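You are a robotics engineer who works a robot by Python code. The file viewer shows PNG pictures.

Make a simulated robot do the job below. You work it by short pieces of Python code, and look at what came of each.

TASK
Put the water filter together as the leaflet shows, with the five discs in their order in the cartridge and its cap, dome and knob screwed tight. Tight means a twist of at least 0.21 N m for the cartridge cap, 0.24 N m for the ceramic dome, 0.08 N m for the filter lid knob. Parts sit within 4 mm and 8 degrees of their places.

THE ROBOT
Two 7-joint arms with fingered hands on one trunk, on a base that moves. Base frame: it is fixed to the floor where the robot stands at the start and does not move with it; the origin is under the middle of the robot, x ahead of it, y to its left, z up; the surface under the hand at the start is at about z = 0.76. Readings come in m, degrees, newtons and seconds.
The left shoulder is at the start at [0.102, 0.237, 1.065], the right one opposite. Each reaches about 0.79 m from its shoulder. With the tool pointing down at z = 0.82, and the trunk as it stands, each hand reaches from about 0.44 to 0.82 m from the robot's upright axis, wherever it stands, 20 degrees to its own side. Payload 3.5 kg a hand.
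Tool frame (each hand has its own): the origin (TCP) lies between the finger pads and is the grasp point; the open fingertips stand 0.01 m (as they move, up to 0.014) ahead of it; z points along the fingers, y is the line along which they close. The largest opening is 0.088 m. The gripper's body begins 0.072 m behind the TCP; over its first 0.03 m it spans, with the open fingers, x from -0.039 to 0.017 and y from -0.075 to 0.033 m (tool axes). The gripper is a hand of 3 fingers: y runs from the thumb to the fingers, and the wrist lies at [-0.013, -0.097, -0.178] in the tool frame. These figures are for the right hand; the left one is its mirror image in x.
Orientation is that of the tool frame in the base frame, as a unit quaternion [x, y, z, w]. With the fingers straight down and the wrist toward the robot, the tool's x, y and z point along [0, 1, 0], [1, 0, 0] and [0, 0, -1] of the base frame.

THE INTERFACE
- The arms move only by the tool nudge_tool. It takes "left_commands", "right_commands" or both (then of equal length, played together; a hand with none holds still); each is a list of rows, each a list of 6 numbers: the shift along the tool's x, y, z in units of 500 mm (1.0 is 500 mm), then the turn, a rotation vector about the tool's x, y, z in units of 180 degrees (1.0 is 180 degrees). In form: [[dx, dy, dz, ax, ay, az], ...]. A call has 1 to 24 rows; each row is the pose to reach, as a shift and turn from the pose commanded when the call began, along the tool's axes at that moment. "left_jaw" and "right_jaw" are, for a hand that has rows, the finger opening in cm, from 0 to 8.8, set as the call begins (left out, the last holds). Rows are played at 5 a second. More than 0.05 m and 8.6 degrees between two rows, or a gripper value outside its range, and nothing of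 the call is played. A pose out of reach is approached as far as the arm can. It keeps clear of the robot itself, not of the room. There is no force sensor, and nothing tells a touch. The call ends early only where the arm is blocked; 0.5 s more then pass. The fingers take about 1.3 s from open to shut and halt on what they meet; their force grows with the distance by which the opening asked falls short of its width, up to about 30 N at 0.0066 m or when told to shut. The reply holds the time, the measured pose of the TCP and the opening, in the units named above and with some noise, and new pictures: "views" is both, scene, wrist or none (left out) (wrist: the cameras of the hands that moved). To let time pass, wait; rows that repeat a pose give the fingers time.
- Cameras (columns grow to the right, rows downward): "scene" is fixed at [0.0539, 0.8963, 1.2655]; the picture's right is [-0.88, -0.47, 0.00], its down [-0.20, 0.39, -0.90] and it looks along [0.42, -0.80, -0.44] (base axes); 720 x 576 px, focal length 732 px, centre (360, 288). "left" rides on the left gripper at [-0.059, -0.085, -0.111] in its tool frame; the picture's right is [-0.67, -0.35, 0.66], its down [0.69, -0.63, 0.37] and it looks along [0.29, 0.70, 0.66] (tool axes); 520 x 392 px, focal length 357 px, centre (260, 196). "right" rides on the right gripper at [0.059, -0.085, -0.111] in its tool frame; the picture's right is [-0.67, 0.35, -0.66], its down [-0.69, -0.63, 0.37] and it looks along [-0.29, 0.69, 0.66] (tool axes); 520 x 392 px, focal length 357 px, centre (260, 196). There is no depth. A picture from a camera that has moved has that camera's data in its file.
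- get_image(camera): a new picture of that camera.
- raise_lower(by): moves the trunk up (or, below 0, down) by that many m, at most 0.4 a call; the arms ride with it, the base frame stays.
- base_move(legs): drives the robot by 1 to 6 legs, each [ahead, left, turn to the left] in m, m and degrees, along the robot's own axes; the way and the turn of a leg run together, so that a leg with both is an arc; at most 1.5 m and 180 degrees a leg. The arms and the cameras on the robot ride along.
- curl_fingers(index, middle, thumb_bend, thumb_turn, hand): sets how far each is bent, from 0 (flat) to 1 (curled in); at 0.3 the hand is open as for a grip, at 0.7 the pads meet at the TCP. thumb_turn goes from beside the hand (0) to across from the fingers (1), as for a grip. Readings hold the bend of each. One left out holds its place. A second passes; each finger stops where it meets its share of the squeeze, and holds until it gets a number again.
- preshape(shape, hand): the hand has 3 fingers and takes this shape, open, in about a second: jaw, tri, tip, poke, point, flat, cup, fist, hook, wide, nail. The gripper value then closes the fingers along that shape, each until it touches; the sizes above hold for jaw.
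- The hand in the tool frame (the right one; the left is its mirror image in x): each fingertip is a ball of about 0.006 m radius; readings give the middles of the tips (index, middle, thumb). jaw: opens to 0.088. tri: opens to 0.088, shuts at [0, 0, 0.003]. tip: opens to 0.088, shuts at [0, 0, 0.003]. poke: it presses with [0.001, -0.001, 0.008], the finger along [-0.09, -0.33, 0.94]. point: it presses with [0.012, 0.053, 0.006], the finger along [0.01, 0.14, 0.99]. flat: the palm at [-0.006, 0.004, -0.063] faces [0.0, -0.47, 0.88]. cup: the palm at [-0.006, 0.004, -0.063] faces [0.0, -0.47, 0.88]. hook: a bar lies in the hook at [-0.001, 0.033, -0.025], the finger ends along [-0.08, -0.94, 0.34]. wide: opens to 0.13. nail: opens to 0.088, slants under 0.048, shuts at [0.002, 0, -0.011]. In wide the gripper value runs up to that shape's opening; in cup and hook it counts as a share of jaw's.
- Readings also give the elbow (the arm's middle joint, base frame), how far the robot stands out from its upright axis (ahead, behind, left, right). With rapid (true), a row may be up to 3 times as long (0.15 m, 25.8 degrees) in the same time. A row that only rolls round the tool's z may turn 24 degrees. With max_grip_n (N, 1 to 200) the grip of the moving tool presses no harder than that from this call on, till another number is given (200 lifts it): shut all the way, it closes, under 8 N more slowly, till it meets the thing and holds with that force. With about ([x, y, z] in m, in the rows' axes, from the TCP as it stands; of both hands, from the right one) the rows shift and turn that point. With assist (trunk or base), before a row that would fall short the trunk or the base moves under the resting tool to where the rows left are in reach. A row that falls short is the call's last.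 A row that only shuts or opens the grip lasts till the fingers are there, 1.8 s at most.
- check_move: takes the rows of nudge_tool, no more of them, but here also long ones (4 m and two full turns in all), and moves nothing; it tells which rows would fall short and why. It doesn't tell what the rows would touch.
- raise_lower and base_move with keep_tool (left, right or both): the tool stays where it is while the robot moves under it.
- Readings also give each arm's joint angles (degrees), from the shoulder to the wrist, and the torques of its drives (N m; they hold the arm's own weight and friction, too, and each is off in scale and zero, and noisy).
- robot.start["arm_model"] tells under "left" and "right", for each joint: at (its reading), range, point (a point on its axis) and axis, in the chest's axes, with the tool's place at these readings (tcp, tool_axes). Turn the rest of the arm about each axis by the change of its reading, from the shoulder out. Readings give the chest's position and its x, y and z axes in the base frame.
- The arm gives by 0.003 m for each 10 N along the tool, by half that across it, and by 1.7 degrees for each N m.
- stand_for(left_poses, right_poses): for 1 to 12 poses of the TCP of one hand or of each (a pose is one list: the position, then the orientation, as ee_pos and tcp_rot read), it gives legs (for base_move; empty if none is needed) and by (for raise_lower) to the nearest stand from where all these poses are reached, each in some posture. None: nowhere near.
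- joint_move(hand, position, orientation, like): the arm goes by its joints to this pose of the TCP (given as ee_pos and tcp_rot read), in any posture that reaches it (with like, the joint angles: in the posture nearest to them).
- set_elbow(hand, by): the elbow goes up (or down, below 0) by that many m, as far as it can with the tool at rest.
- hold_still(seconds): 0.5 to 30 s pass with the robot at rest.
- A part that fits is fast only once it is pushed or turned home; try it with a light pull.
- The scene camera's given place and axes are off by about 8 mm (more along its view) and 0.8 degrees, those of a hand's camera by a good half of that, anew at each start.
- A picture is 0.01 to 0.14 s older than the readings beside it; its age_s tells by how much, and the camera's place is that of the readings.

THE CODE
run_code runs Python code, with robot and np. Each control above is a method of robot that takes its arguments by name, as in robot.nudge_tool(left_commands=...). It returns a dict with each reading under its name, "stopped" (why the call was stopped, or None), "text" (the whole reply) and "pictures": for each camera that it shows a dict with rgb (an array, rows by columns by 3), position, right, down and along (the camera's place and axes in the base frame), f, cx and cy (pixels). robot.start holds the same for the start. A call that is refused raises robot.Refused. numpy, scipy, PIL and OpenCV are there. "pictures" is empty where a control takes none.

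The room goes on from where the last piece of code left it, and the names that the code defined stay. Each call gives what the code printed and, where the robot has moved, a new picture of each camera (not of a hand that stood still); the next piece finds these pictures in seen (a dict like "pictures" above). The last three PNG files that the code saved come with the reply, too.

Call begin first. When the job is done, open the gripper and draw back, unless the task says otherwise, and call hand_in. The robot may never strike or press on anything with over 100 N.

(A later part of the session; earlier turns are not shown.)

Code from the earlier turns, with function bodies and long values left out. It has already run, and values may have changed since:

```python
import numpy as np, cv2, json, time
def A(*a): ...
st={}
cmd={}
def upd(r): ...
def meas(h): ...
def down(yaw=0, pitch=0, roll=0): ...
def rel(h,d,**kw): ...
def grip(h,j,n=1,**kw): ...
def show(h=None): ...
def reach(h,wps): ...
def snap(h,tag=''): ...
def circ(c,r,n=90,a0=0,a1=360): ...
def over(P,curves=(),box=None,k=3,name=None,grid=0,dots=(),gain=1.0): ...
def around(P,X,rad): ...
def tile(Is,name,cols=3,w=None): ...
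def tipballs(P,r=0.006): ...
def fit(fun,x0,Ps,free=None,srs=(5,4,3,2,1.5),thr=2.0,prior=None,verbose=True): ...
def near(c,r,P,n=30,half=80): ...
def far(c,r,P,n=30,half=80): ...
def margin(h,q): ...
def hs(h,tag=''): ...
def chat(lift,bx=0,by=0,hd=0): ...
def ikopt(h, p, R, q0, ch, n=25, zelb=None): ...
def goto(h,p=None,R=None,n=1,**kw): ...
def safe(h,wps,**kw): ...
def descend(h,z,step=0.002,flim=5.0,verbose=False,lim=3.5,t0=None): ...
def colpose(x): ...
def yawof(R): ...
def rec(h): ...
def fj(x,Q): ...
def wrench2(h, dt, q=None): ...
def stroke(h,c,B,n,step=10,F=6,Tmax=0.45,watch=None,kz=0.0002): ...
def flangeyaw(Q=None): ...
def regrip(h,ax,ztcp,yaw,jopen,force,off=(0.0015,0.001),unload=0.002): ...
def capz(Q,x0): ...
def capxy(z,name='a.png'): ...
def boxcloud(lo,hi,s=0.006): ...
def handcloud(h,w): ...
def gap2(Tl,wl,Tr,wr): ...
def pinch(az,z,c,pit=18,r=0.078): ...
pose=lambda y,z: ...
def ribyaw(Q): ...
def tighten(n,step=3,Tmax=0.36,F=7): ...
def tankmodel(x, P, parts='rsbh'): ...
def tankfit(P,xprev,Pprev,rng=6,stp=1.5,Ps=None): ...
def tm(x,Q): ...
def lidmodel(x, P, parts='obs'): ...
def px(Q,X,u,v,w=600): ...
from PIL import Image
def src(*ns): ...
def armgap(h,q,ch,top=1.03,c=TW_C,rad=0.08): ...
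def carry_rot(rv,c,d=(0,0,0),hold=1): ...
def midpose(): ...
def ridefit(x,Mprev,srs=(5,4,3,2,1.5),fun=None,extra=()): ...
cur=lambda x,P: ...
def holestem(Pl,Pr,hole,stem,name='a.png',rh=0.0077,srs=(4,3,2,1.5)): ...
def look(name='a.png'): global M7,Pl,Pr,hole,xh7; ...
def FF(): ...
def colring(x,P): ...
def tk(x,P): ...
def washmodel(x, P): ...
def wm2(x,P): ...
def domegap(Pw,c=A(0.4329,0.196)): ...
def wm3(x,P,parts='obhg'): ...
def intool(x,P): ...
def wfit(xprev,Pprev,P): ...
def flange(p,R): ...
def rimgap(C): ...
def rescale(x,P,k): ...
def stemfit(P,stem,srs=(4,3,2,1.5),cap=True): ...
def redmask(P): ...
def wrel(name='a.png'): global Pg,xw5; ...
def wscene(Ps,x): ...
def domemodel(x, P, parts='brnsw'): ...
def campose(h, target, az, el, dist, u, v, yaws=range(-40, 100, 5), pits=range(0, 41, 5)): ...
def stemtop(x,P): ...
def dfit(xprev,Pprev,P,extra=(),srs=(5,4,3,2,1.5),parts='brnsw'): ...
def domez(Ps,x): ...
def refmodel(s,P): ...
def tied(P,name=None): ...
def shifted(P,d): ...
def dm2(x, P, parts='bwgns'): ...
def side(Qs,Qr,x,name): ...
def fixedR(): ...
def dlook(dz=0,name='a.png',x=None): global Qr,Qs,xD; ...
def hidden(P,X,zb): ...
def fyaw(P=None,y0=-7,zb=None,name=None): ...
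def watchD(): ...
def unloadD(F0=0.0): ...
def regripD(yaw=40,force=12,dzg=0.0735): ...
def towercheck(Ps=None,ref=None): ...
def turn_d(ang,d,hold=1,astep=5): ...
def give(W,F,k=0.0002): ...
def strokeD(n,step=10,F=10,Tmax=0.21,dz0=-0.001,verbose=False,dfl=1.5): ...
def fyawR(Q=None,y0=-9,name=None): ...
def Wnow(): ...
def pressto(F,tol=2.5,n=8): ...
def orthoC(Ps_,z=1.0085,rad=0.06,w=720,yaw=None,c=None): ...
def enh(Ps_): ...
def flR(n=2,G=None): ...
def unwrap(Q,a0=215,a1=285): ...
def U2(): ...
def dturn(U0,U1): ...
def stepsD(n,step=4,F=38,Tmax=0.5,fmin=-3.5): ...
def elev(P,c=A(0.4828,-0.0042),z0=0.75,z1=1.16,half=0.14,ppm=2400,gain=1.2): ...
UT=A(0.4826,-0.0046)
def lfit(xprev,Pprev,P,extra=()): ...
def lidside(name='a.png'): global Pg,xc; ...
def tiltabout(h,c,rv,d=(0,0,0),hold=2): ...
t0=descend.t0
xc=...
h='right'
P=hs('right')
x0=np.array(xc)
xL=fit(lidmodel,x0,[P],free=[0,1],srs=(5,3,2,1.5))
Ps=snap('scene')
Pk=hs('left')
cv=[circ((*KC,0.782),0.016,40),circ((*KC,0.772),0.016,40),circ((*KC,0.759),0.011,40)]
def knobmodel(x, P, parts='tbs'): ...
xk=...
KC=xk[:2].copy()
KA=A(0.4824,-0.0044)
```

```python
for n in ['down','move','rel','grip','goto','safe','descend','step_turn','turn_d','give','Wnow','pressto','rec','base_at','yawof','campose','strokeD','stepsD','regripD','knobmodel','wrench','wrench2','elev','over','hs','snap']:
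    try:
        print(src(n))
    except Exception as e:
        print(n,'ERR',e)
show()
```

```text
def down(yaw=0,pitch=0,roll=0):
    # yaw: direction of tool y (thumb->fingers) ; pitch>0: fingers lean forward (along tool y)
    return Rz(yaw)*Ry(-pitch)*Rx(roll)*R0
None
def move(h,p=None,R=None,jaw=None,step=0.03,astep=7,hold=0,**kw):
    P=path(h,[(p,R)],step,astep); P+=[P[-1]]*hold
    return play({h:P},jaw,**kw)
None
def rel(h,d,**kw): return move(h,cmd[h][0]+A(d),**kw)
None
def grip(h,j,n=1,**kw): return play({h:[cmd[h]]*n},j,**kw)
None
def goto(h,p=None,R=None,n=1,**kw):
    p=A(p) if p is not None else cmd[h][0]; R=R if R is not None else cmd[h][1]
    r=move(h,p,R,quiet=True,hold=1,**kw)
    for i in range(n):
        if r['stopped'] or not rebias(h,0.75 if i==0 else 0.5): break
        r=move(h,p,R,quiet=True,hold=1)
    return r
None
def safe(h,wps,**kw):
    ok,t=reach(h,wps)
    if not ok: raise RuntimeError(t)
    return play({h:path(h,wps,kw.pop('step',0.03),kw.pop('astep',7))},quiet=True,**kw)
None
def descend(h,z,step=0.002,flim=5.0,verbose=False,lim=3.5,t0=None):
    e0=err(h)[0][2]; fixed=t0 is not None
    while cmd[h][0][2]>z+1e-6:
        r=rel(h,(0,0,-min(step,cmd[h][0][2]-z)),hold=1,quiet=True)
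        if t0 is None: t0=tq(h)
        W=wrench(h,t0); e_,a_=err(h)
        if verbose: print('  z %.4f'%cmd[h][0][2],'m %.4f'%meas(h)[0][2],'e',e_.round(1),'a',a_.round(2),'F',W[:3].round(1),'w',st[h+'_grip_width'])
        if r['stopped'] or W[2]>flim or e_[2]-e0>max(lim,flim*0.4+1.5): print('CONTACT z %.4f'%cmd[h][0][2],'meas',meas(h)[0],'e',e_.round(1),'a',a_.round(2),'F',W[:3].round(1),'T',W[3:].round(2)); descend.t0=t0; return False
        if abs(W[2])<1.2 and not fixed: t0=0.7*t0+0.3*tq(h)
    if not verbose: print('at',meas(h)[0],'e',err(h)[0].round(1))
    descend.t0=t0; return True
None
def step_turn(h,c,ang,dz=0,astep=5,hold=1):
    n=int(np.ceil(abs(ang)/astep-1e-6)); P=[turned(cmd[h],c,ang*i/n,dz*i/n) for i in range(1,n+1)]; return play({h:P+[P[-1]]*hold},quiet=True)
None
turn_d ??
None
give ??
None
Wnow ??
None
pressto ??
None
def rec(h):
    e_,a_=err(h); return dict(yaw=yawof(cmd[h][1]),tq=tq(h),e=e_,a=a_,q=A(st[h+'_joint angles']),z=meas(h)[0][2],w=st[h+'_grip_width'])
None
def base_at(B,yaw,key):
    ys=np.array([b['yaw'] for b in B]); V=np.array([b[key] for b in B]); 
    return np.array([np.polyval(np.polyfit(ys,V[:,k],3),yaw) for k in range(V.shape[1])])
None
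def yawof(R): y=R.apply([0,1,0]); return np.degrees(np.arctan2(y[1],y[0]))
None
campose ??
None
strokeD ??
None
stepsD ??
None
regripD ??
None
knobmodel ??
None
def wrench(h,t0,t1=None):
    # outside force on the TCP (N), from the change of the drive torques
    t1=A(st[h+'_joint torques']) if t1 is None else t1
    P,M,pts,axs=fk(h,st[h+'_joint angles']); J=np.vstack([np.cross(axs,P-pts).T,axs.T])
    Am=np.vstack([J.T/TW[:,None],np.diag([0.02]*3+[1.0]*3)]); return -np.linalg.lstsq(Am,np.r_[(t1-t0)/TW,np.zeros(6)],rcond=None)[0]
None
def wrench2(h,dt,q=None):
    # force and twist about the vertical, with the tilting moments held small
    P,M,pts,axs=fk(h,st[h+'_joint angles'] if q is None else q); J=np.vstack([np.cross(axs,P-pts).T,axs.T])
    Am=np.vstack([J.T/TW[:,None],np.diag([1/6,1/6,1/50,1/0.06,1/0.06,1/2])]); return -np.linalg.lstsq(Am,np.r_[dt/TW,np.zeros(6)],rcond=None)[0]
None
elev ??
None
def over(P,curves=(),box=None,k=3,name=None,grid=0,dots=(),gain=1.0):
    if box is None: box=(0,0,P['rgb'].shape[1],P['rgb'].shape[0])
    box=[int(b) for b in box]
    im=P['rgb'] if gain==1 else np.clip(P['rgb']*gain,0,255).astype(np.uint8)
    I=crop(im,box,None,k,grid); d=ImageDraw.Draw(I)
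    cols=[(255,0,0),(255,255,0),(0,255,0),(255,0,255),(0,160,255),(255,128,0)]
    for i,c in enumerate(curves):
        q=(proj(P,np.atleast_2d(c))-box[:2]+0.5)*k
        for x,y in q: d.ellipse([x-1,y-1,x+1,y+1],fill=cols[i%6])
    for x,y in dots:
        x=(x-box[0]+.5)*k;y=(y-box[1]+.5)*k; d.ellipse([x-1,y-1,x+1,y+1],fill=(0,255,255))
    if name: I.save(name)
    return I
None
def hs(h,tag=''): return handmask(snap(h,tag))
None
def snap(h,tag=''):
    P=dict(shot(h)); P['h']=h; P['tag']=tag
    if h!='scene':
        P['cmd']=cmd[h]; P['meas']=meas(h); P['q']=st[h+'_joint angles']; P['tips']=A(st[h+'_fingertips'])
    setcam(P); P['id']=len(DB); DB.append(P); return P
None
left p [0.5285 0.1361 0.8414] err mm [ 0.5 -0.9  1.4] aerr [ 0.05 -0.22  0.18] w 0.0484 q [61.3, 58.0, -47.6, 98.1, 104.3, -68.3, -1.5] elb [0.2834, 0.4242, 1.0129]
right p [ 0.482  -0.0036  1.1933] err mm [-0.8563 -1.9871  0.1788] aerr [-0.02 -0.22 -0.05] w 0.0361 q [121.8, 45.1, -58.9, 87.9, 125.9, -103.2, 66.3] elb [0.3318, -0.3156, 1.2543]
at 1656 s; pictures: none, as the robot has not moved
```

```python
import inspect
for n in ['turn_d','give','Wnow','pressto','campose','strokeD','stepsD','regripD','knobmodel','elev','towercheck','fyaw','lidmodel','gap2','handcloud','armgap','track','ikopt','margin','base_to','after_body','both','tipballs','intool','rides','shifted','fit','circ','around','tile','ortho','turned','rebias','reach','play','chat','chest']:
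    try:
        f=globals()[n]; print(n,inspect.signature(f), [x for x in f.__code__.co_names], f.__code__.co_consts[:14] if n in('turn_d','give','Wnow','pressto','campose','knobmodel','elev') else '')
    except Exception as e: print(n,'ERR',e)
for n in ['turned','rebias','reach','play','after_body','base_to','track','ikopt','margin','fit','circ','around','tile','tipballs','intool','rides','err','meas','tq']:
    try: src(n)
    except Exception as e: print(n,e)
S=snap('scene'); L=snap('left'); Rr=snap('right')
Image.fromarray(S['rgb']).save('s.png'); Image.fromarray(L['rgb']).save('l.png'); Image.fromarray(Rr['rgb']).save('r.png')
```

```text
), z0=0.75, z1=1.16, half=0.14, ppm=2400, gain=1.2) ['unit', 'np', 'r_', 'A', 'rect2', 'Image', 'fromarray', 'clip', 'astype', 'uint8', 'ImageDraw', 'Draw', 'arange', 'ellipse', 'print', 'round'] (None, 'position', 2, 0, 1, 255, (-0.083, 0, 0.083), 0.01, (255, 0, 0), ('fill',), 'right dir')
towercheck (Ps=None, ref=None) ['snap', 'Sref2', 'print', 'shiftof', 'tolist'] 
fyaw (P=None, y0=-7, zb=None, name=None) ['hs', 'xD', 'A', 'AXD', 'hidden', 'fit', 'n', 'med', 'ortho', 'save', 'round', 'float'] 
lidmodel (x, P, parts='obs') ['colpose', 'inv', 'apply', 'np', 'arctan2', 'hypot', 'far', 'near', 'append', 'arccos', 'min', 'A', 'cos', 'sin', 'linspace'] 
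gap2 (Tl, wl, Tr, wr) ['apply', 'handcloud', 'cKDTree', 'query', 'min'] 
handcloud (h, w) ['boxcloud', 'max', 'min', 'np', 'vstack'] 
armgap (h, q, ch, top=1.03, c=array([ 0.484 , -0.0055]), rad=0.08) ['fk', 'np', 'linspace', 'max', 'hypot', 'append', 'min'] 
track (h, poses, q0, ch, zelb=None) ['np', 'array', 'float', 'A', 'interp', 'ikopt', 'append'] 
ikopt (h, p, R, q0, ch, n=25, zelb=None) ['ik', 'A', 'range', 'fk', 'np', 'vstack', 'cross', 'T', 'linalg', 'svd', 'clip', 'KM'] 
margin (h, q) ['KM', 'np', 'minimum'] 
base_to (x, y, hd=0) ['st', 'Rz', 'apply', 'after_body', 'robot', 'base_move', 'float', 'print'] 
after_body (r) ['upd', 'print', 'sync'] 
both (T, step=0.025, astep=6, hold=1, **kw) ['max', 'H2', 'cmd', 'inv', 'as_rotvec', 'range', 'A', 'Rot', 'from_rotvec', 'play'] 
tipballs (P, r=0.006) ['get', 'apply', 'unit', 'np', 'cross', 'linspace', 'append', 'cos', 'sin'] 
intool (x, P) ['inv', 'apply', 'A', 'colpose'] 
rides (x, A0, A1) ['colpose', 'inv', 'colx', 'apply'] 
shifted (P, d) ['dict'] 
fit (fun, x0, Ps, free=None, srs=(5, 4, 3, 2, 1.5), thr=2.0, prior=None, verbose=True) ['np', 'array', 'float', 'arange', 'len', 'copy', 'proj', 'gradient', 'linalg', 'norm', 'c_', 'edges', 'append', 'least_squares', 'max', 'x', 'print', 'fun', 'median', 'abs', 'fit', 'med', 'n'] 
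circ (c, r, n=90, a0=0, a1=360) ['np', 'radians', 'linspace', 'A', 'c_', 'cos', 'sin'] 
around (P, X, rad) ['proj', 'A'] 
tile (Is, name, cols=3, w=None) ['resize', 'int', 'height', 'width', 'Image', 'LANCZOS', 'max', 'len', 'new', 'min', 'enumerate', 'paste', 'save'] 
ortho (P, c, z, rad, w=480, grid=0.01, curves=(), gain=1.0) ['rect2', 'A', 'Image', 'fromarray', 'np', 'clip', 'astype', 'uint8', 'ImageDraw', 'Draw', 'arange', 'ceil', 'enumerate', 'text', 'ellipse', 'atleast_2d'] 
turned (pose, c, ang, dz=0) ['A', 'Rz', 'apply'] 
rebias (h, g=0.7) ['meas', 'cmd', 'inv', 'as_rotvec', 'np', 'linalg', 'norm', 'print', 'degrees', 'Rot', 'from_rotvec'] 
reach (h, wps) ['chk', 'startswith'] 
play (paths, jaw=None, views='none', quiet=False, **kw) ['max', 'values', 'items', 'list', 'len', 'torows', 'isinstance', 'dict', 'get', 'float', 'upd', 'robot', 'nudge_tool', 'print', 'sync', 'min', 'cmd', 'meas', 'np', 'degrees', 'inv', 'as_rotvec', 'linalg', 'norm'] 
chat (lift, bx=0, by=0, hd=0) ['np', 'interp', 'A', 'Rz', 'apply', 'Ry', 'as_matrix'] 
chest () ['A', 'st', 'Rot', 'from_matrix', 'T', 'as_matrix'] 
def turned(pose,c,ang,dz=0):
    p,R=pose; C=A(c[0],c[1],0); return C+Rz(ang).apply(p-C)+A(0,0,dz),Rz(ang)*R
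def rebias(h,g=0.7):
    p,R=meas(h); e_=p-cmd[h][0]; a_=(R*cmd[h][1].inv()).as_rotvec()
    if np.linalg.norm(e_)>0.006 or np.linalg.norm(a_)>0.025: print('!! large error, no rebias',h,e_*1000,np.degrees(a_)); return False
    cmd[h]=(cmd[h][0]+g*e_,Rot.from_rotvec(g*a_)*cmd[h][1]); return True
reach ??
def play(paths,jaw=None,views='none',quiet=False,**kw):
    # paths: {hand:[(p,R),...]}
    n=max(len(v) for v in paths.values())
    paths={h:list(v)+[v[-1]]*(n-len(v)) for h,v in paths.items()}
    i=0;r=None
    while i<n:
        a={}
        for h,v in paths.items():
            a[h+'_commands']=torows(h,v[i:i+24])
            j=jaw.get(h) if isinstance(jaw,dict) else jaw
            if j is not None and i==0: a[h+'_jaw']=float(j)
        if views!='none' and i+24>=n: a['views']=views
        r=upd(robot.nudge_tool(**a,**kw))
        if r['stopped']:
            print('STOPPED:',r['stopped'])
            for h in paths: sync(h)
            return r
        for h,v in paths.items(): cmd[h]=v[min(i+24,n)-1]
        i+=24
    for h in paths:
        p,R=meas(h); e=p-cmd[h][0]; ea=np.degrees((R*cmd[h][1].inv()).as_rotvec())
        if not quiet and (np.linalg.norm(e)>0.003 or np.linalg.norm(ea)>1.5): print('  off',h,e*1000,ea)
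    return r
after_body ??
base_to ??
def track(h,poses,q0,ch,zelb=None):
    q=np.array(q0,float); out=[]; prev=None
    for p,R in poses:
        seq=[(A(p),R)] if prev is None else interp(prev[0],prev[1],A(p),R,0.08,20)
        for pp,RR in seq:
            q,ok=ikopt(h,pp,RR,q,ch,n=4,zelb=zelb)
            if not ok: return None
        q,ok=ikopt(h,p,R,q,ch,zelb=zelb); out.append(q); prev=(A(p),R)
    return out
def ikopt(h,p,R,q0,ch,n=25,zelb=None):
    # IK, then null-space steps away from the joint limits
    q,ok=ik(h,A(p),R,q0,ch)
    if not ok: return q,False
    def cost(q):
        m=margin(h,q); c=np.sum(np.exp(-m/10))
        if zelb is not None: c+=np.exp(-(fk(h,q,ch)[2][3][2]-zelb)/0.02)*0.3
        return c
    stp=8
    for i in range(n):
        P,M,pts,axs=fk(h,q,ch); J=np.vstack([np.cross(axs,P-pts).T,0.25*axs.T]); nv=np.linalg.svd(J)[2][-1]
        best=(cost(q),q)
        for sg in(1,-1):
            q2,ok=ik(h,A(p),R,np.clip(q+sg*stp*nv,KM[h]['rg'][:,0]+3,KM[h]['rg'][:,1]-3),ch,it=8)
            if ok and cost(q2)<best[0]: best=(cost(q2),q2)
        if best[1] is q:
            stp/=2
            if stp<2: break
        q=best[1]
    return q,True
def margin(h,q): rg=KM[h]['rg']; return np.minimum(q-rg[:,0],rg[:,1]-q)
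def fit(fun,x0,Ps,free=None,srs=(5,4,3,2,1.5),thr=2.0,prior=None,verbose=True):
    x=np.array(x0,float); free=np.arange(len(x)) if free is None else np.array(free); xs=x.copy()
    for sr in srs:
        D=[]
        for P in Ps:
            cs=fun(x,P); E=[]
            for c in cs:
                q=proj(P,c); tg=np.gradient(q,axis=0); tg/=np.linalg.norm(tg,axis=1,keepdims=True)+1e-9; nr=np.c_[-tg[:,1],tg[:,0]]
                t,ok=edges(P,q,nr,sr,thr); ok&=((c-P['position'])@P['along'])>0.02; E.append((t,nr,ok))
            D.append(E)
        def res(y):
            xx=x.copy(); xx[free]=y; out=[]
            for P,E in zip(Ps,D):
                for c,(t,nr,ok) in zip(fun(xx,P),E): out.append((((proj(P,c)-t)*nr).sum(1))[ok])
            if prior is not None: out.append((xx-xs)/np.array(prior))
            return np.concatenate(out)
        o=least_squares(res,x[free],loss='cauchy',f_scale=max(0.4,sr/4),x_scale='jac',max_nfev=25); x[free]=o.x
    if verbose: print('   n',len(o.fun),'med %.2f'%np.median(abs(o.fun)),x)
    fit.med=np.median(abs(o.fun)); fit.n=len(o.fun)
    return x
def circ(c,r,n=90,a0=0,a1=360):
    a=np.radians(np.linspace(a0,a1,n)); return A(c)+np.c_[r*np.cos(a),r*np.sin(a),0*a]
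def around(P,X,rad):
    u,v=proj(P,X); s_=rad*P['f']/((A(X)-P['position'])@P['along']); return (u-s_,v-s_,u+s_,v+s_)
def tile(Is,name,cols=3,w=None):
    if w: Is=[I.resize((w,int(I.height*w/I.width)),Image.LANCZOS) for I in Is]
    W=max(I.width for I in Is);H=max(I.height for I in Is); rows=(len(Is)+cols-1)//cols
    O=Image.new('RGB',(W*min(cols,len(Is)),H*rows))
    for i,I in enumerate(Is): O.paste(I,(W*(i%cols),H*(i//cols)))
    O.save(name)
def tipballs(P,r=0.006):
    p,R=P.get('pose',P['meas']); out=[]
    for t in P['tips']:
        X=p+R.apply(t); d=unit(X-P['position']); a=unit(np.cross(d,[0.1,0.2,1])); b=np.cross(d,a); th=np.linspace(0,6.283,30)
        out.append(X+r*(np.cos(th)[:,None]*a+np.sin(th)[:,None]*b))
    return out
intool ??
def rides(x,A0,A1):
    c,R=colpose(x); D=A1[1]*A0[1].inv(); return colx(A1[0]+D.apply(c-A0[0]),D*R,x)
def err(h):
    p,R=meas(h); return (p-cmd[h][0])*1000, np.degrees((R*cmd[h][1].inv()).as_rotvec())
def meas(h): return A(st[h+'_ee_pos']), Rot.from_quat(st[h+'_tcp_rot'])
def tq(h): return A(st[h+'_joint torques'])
at 1656 s; pictures: s.png, l.png, r.png
```

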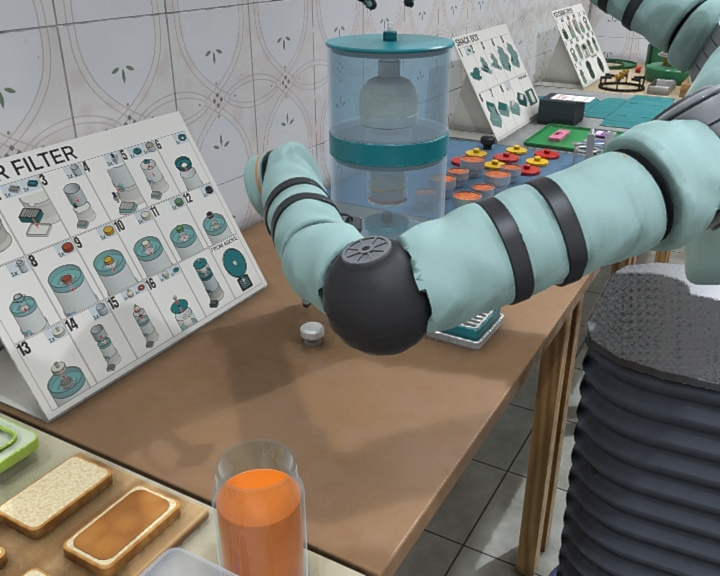

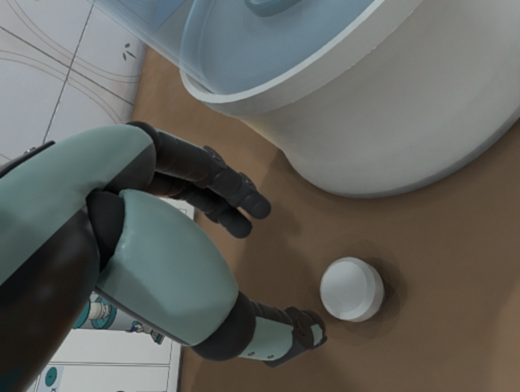

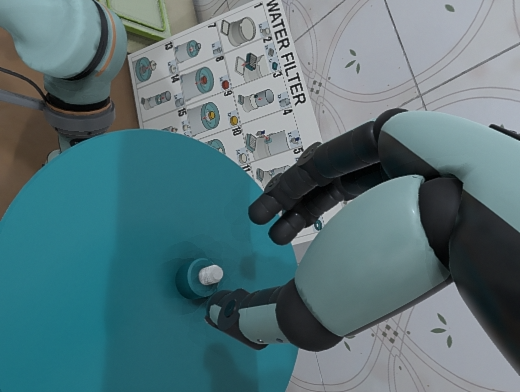

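```python
p0,R0_=cmd['right']
print(p0, yawof(R0_))
r=safe('right',[(p0+A(0,0,0.025),R0_),(A(0.47,-0.12,1.225),down(40)),(A(0.45,-0.24,1.19),down(40)),(A(0.45,-0.27,1.10),down(40))])
print(r['stopped']); show()
towercheck()
```

```text
[ 0.4829 -0.0016  1.1931] 39.96528516450192
None
left p [0.5284 0.137  0.8399] err mm [ 0.4  0.  -0.1] aerr [ 0.19 -0.31  0.18] w 0.0484 q [61.2, 58.0, -47.6, 98.1, 104.2, -68.3, -1.6] elb [0.2834, 0.4242, 1.0129]
right p [ 0.4474 -0.2685  1.1004] err mm [-2.6  1.5  0.4] aerr [ 0.1  -0.05 -0.05] w 0.0361 q [84.9, 94.5, -42.6, 115.4, 133.0, -84.1, 32.3] elb [0.1794, -0.525, 1.1816]
{'stand': [-4.0, -12.0], 'tap': [3.5, -3.5], 'collar': [0.75, 0.25], 'collarR': [0.75, 0.5], 'upper': [0.75, -0.5]}
at 1660 s; pictures: scene, right
```

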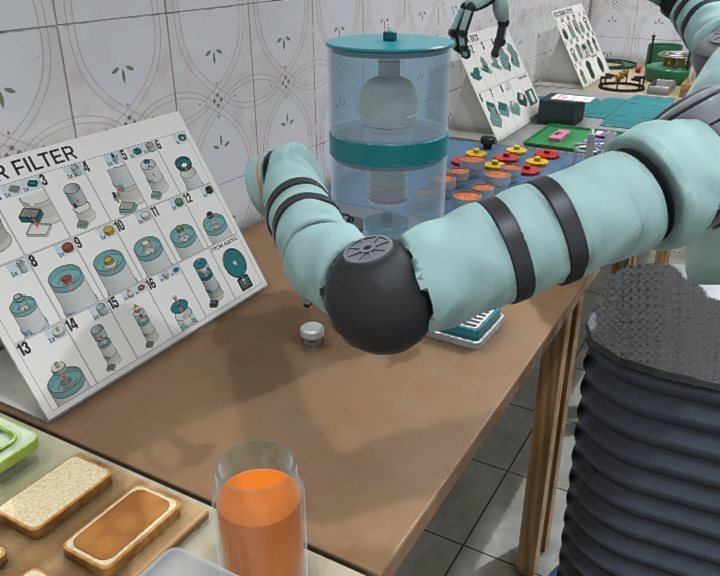

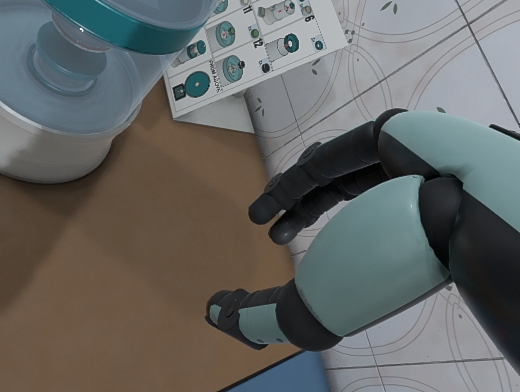

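```python
h='left'
L1=hs('left','knob')
S1=snap('scene')
xk1=fit(lambda x,P:knobmodel(x,P),xk,[L1],free=[0,1])
xk2=fit(lambda x,P:knobmodel(x,P),xk,[S1],free=[0,1])
I1=over(L1,knobmodel(xk1,L1),around(L1,A(0.528,0.136,0.772),0.035),5)
I2=over(S1,knobmodel(xk2,S1),around(S1,A(0.528,0.136,0.772),0.035),12)
tile([I1,I2],'k.png',2,700)
Rk=down(-65)
print(reach('left',[(A(0.528,0.136,0.779),Rk)]))
print(st['left_fingertips'])
```

```text
n 68 med 0.19 [0.5281 0.1383 0.759  0.     0.     0.     0.0162 0.0129 0.022  0.011 ]
   n 68 med 0.21 [0.5282 0.1359 0.759  0.     0.     0.     0.0162 0.0129 0.022  0.011 ]
(True, 'every row is in reach\nleft fingertips at the last pose, as now bent (base frame): [[0.537, 0.106, 0.777], [0.549, 0.112, 0.777], [0.516, 0.165, 0.778]]')
[[-0.0052, 0.0314, 0.0026], [0.0089, 0.0308, 0.0028], [0.0013, -0.0309, 0.0026]]
at 1660 s; pictures: scene, k.png
```

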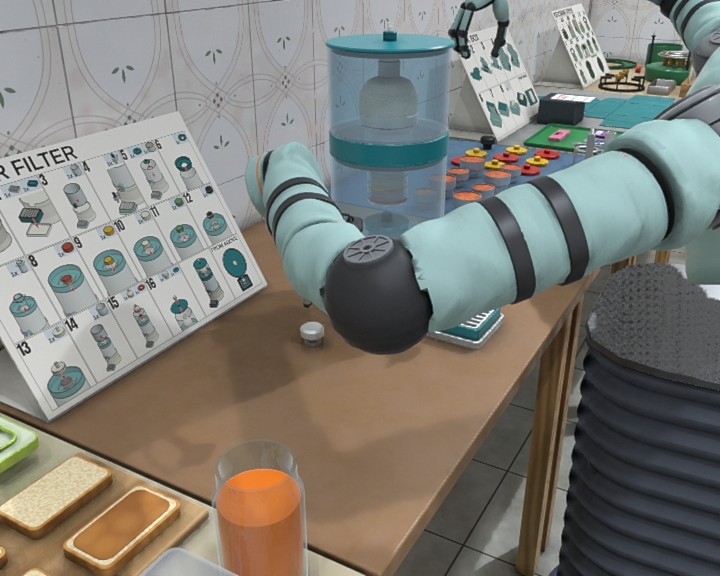

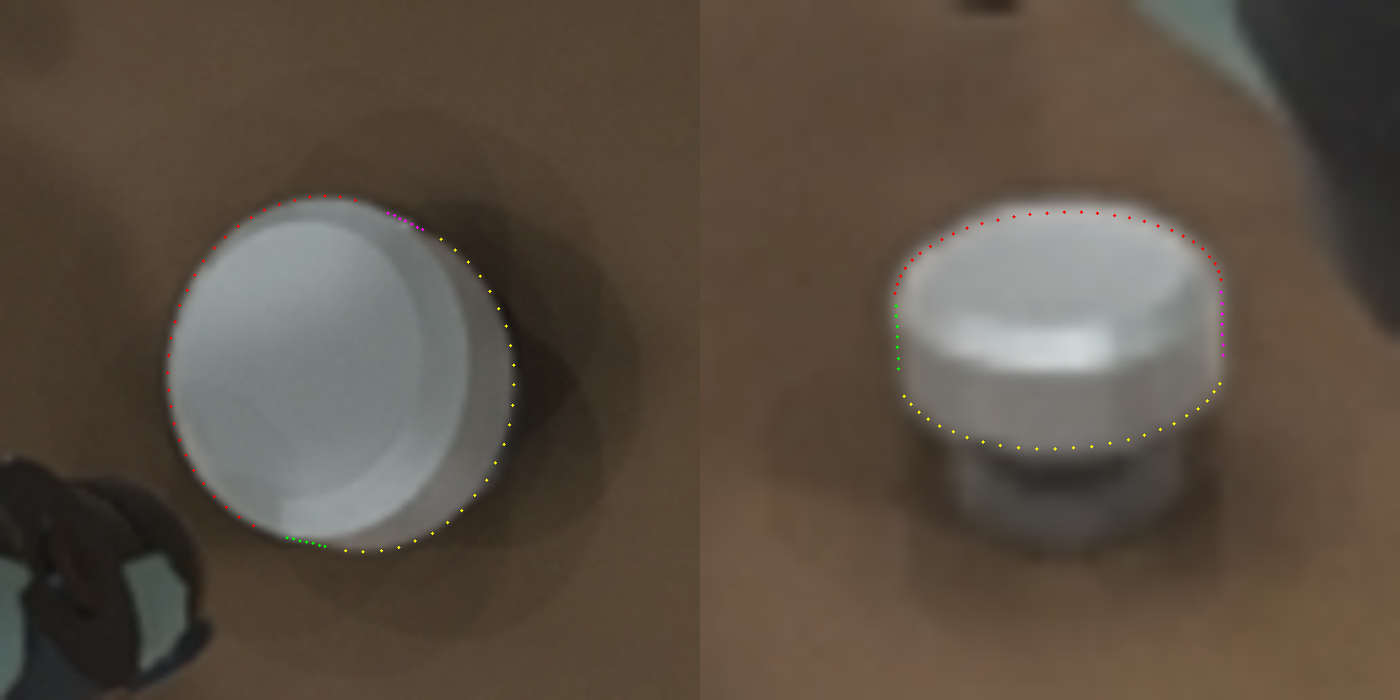

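```python
KC=A(0.528,0.137)
pk=A(KC[0],KC[1],0)+Rk.apply([-0.0016,0,0])
r=goto('left',pk+A(0,0,0.805),Rk,step=0.015)
show()
LL=[]
for i in range(3):
    grip('left',None,1,quiet=True); LL.append(hs('left','knob'))
for P in LL:
    x=fit(lambda x,P:knobmodel(x,P),xk,[P],free=[0,1]); print(intool(x,P))
I1=over(LL[-1],knobmodel(x,LL[-1])+tipballs(LL[-1]),None,2,'k.png')
```

```text
left p [0.5262 0.1369 0.804 ] err mm [-0.3499  0.5762 -1.    ] aerr [-0.05  0.22  0.07] w 0.0484 q [57.9, 55.7, -48.3, 95.7, 101.4, -65.4, -5.0] elb [0.2761, 0.4203, 0.9933]
right p [ 0.4473 -0.2687  1.1004] err mm [-2.7  1.3  0.4] aerr [ 0.1  -0.05 -0.05] w 0.0361 q [84.9, 94.5, -42.6, 115.4, 133.0, -84.1, 32.3] elb [0.1794, -0.525, 1.1816]
   n 46 med 0.16 [0.5277 0.138  0.759  0.     0.     0.     0.0162 0.0129 0.022  0.011 ]
(array([ 0.0019, -0.0003,  0.0451]), array([-0.0039, -0.0009, -1.    ]))
   n 46 med 0.17 [0.5277 0.138  0.759  0.     0.     0.     0.0162 0.0129 0.022  0.011 ]
(array([ 0.0019, -0.0003,  0.0451]), array([-0.0039, -0.0009, -1.    ]))
   n 46 med 0.15 [0.5277 0.138  0.759  0.     0.     0.     0.0162 0.0129 0.022  0.011 ]
(array([ 0.0019, -0.0003,  0.0451]), array([-0.0039, -0.0009, -1.    ]))
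at 1663 s; pictures: scene, left, k.png
```

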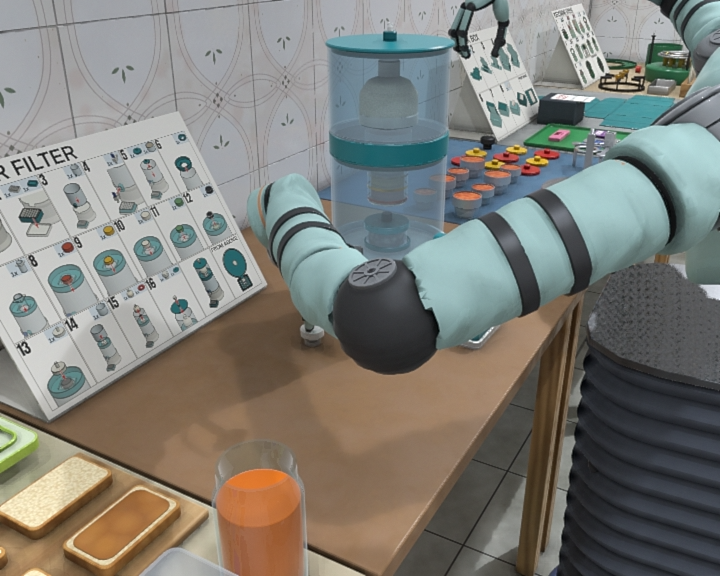

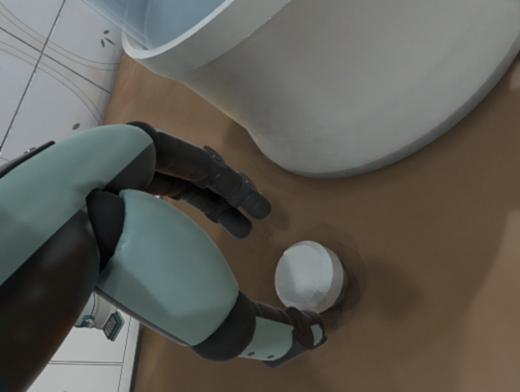

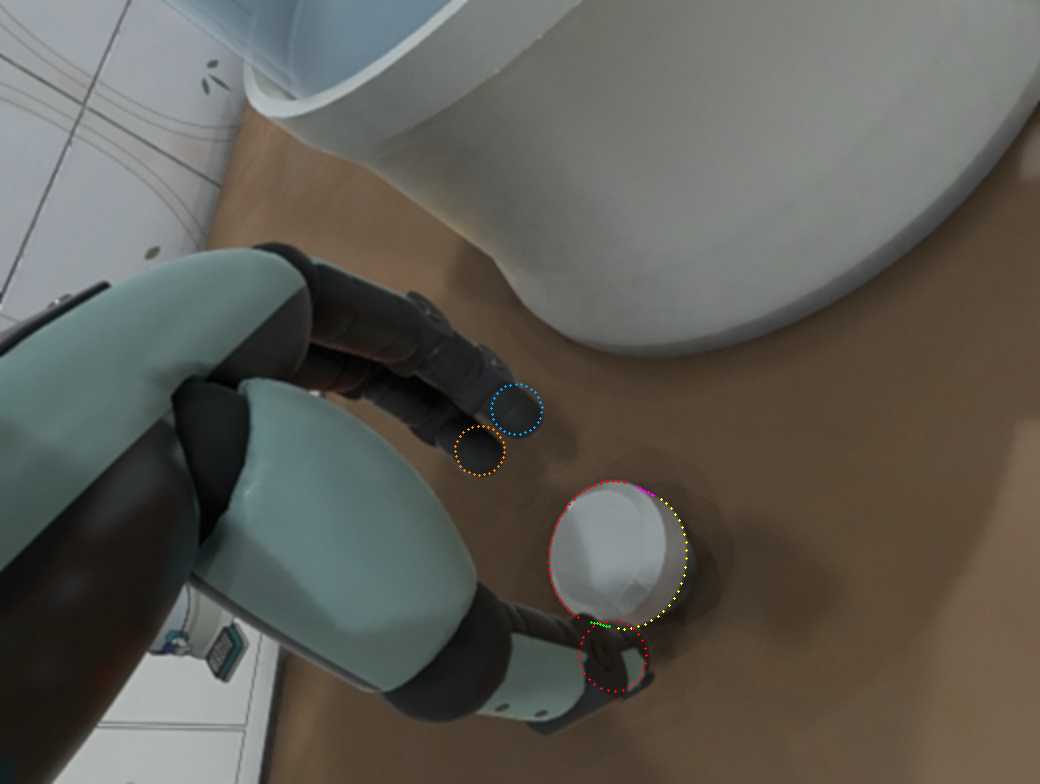

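```python
ok=descend('left',0.7795,step=0.005,flim=6)
r=goto('left',A(cmd['left'][0][0],cmd['left'][0][1],0.7795),None) if ok and abs(meas('left')[0][2]-0.7795)>0.0012 else None
show()
P=hs('left','knob'); x=fit(lambda x,P:knobmodel(x,P),xk,[P],free=[0,1]); print(intool(x,P))
over(P,knobmodel(x,P)+tipballs(P),(180,120,400,360),4,'k.png');
```

```text
at [0.5265 0.1354 0.7793] e [-0.  -0.9 -0.2]
left p [0.5265 0.1354 0.7793] err mm [-0.0499 -0.9238 -0.2   ] aerr [-0.05  0.22  0.07] w 0.0484 q [55.8, 53.6, -48.8, 93.3, 99.2, -63.2, -7.8] elb [0.2746, 0.4148, 0.9797]
right p [ 0.4473 -0.2687  1.1004] err mm [-2.7  1.3  0.4] aerr [ 0.1  -0.05 -0.05] w 0.0361 q [84.9, 94.5, -42.6, 115.4, 133.0, -84.1, 32.3] elb [0.1794, -0.525, 1.1816]
   n 37 med 0.19 [0.5287 0.1361 0.759  0.     0.     0.     0.0162 0.0129 0.022  0.011 ]
(array([0.0024, 0.0003, 0.0203]), array([-0.0039, -0.0009, -1.    ]))
at 1666 s; pictures: scene, left, k.png
```

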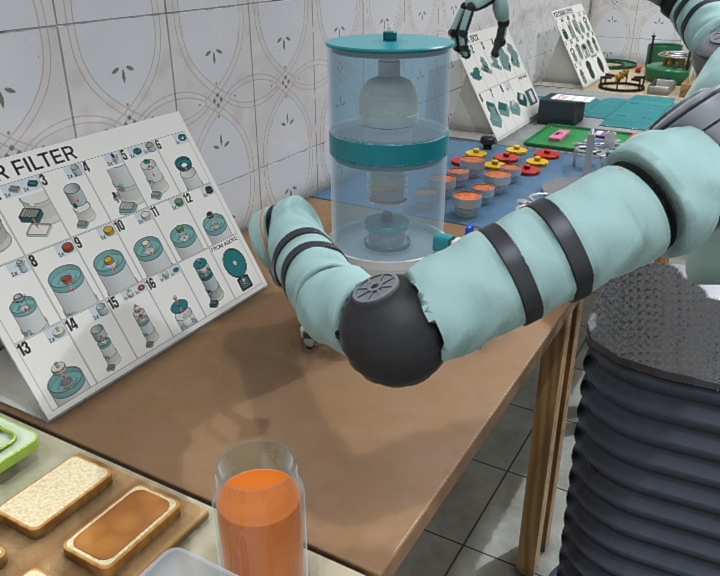

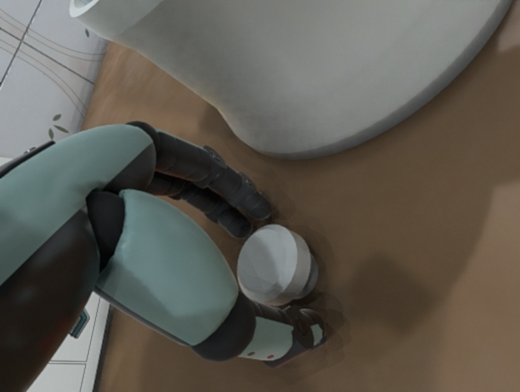

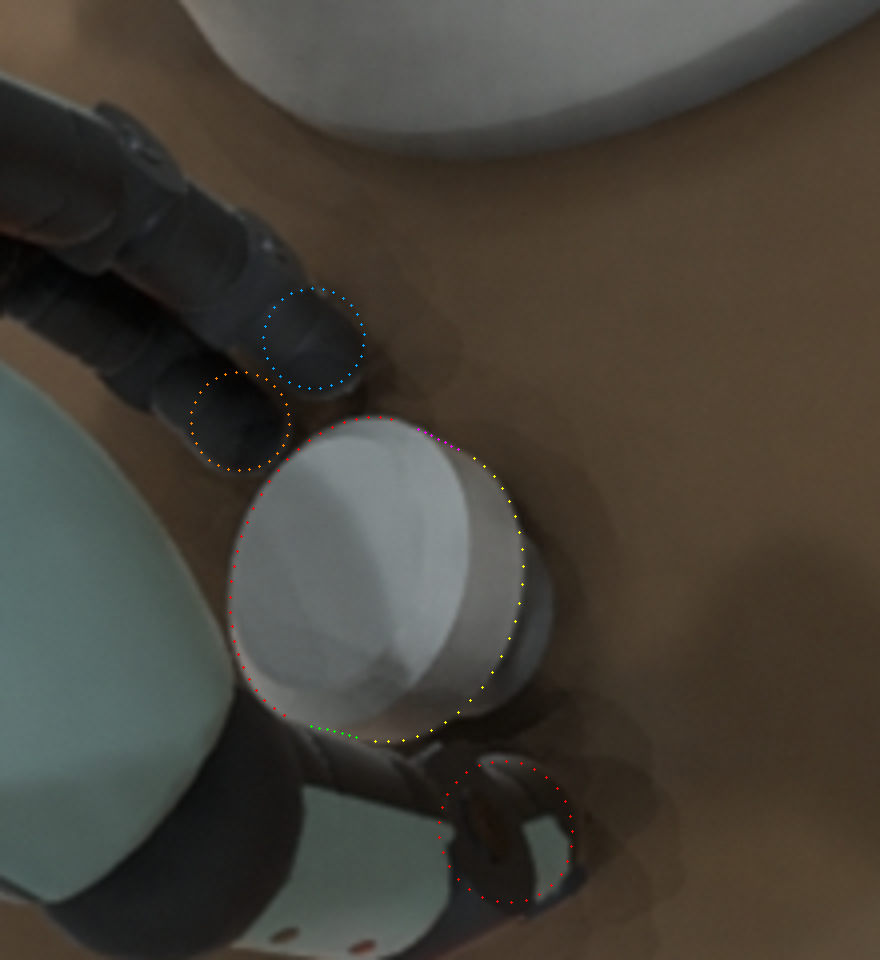

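```python
Pk0=P
r=grip('left',3.6,2,max_grip_n=10,quiet=True)
print(st['left_grip_width'],st['left_fingertips'])
r=grip('left',0,3,max_grip_n=10,quiet=True)
print(st['left_grip_width'],st['left_fingertips'])
for i in range(3):
    grip('left',None,1,quiet=True); print(st['left_grip_width'],st['left_fingertips'])
P=hs('left','knob'); x=fit(lambda x,P:knobmodel(x,P,'tbsf'),xk,[P],free=[0,1]); print(intool(x,P))
over(P,knobmodel(x,P,'tbsf')+tipballs(P),(180,120,400,360),4,'k.png');
```

```text
0.0352 [[-0.0066, 0.0239, 0.0031], [0.009, 0.0242, 0.0027], [-0.0003, -0.0241, 0.0034]]
0.0266 [[-0.0047, 0.019, 0.0028], [0.009, 0.0194, 0.0035], [-0.0001, -0.0205, 0.0018]]
0.0264 [[-0.0047, 0.019, 0.0028], [0.009, 0.0194, 0.0035], [-0.0001, -0.0205, 0.0018]]
0.0264 [[-0.0047, 0.019, 0.0028], [0.009, 0.0194, 0.0035], [-0.0001, -0.0205, 0.0018]]
0.0264 [[-0.0047, 0.019, 0.0028], [0.009, 0.0194, 0.0035], [-0.0001, -0.0205, 0.0018]]
   n 26 med 0.18 [0.5298 0.1345 0.759  0.     0.     0.     0.0162 0.0129 0.022  0.011 ]
(array([0.0027, 0.0024, 0.0204]), array([-0.0039, -0.0009, -1.    ]))
at 1670 s; pictures: scene, left, k.png
```

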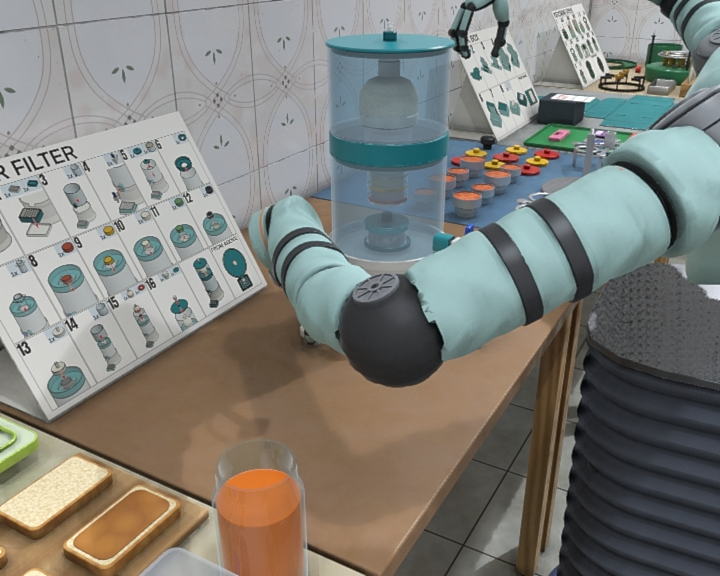

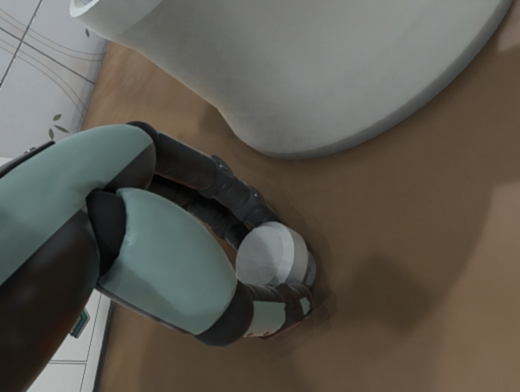

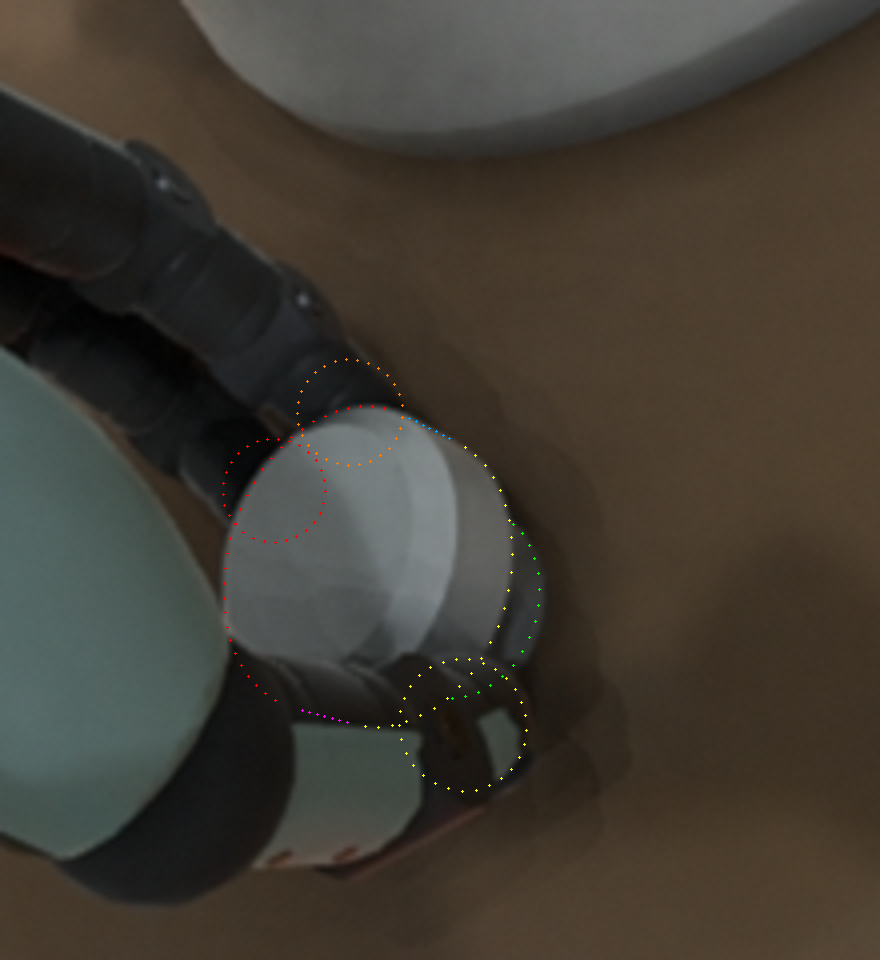

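```python
Pk1=P
r=rel('left',(0,0,0.015),step=0.005,hold=1,quiet=True)
Pk2=hs('left','knob'); print(st['left_grip_width'],st['left_fingertips'])
upd(robot.hold_still(seconds=4))
Pk3=hs('left','knob'); print(st['left_grip_width'],st['left_fingertips'])
tile([over(P_,(),(220,200,340,330),5) for P_ in (Pk1,Pk2,Pk3)],'k.png',3)
```

```text
0.0264 [[-0.0047, 0.019, 0.0028], [0.009, 0.0194, 0.0035], [-0.0001, -0.0205, 0.0018]]
0.0268 [[-0.0048, 0.0182, 0.0036], [0.0097, 0.0183, 0.0023], [0.0, -0.021, 0.0018]]
at 1675 s; pictures: scene, left, k.png
```

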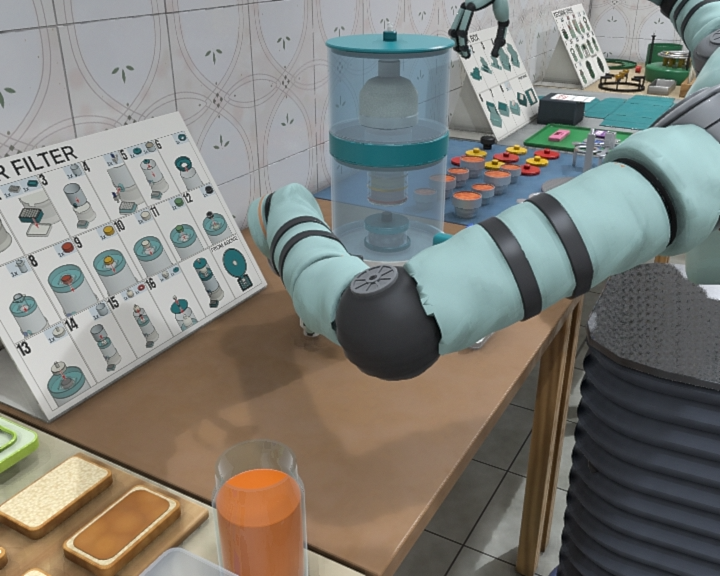

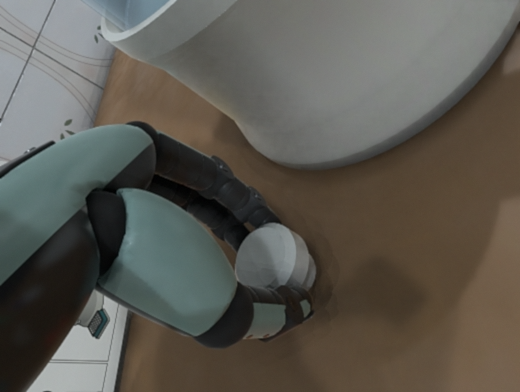

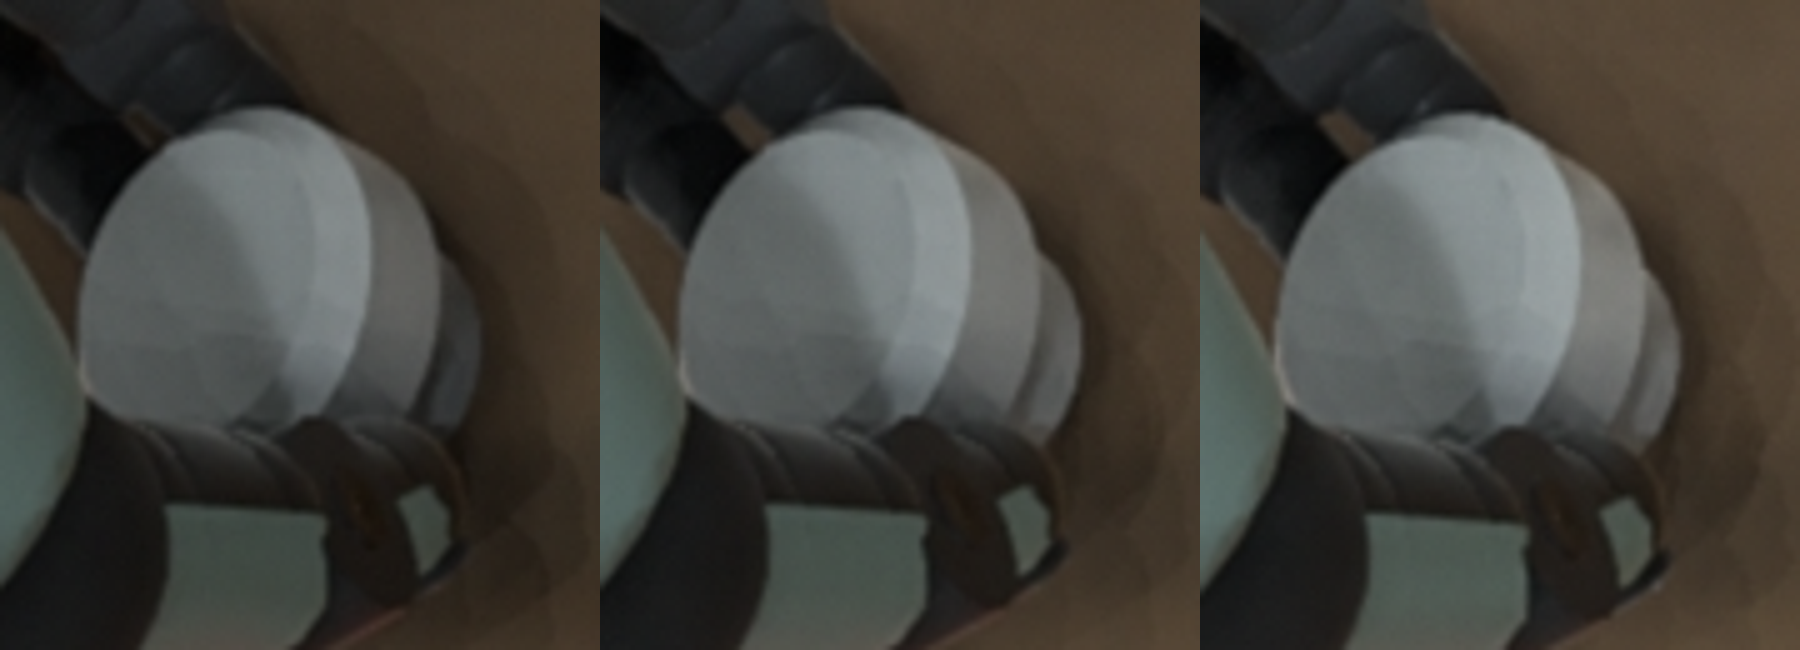

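```python
KP=[Pk3]
for i in range(3):
    upd(robot.hold_still(seconds=4))
    KP.append(hs('left','knob')); print(st['left_grip_width'],st['left_fingertips'])
tile([over(P_,(),(220,200,340,330),4) for P_ in KP],'k.png',4)
```

```text
0.0259 [[-0.0048, 0.0182, 0.0036], [0.0097, 0.0183, 0.0023], [0.0, -0.0207, 0.0026]]
0.0259 [[-0.0052, 0.019, 0.0034], [0.0082, 0.0179, 0.0032], [-0.0001, -0.019, 0.0021]]
0.0256 [[-0.0052, 0.019, 0.0034], [0.0082, 0.0179, 0.0032], [-0.0001, -0.019, 0.0021]]
at 1687 s; pictures: scene, k.png
```

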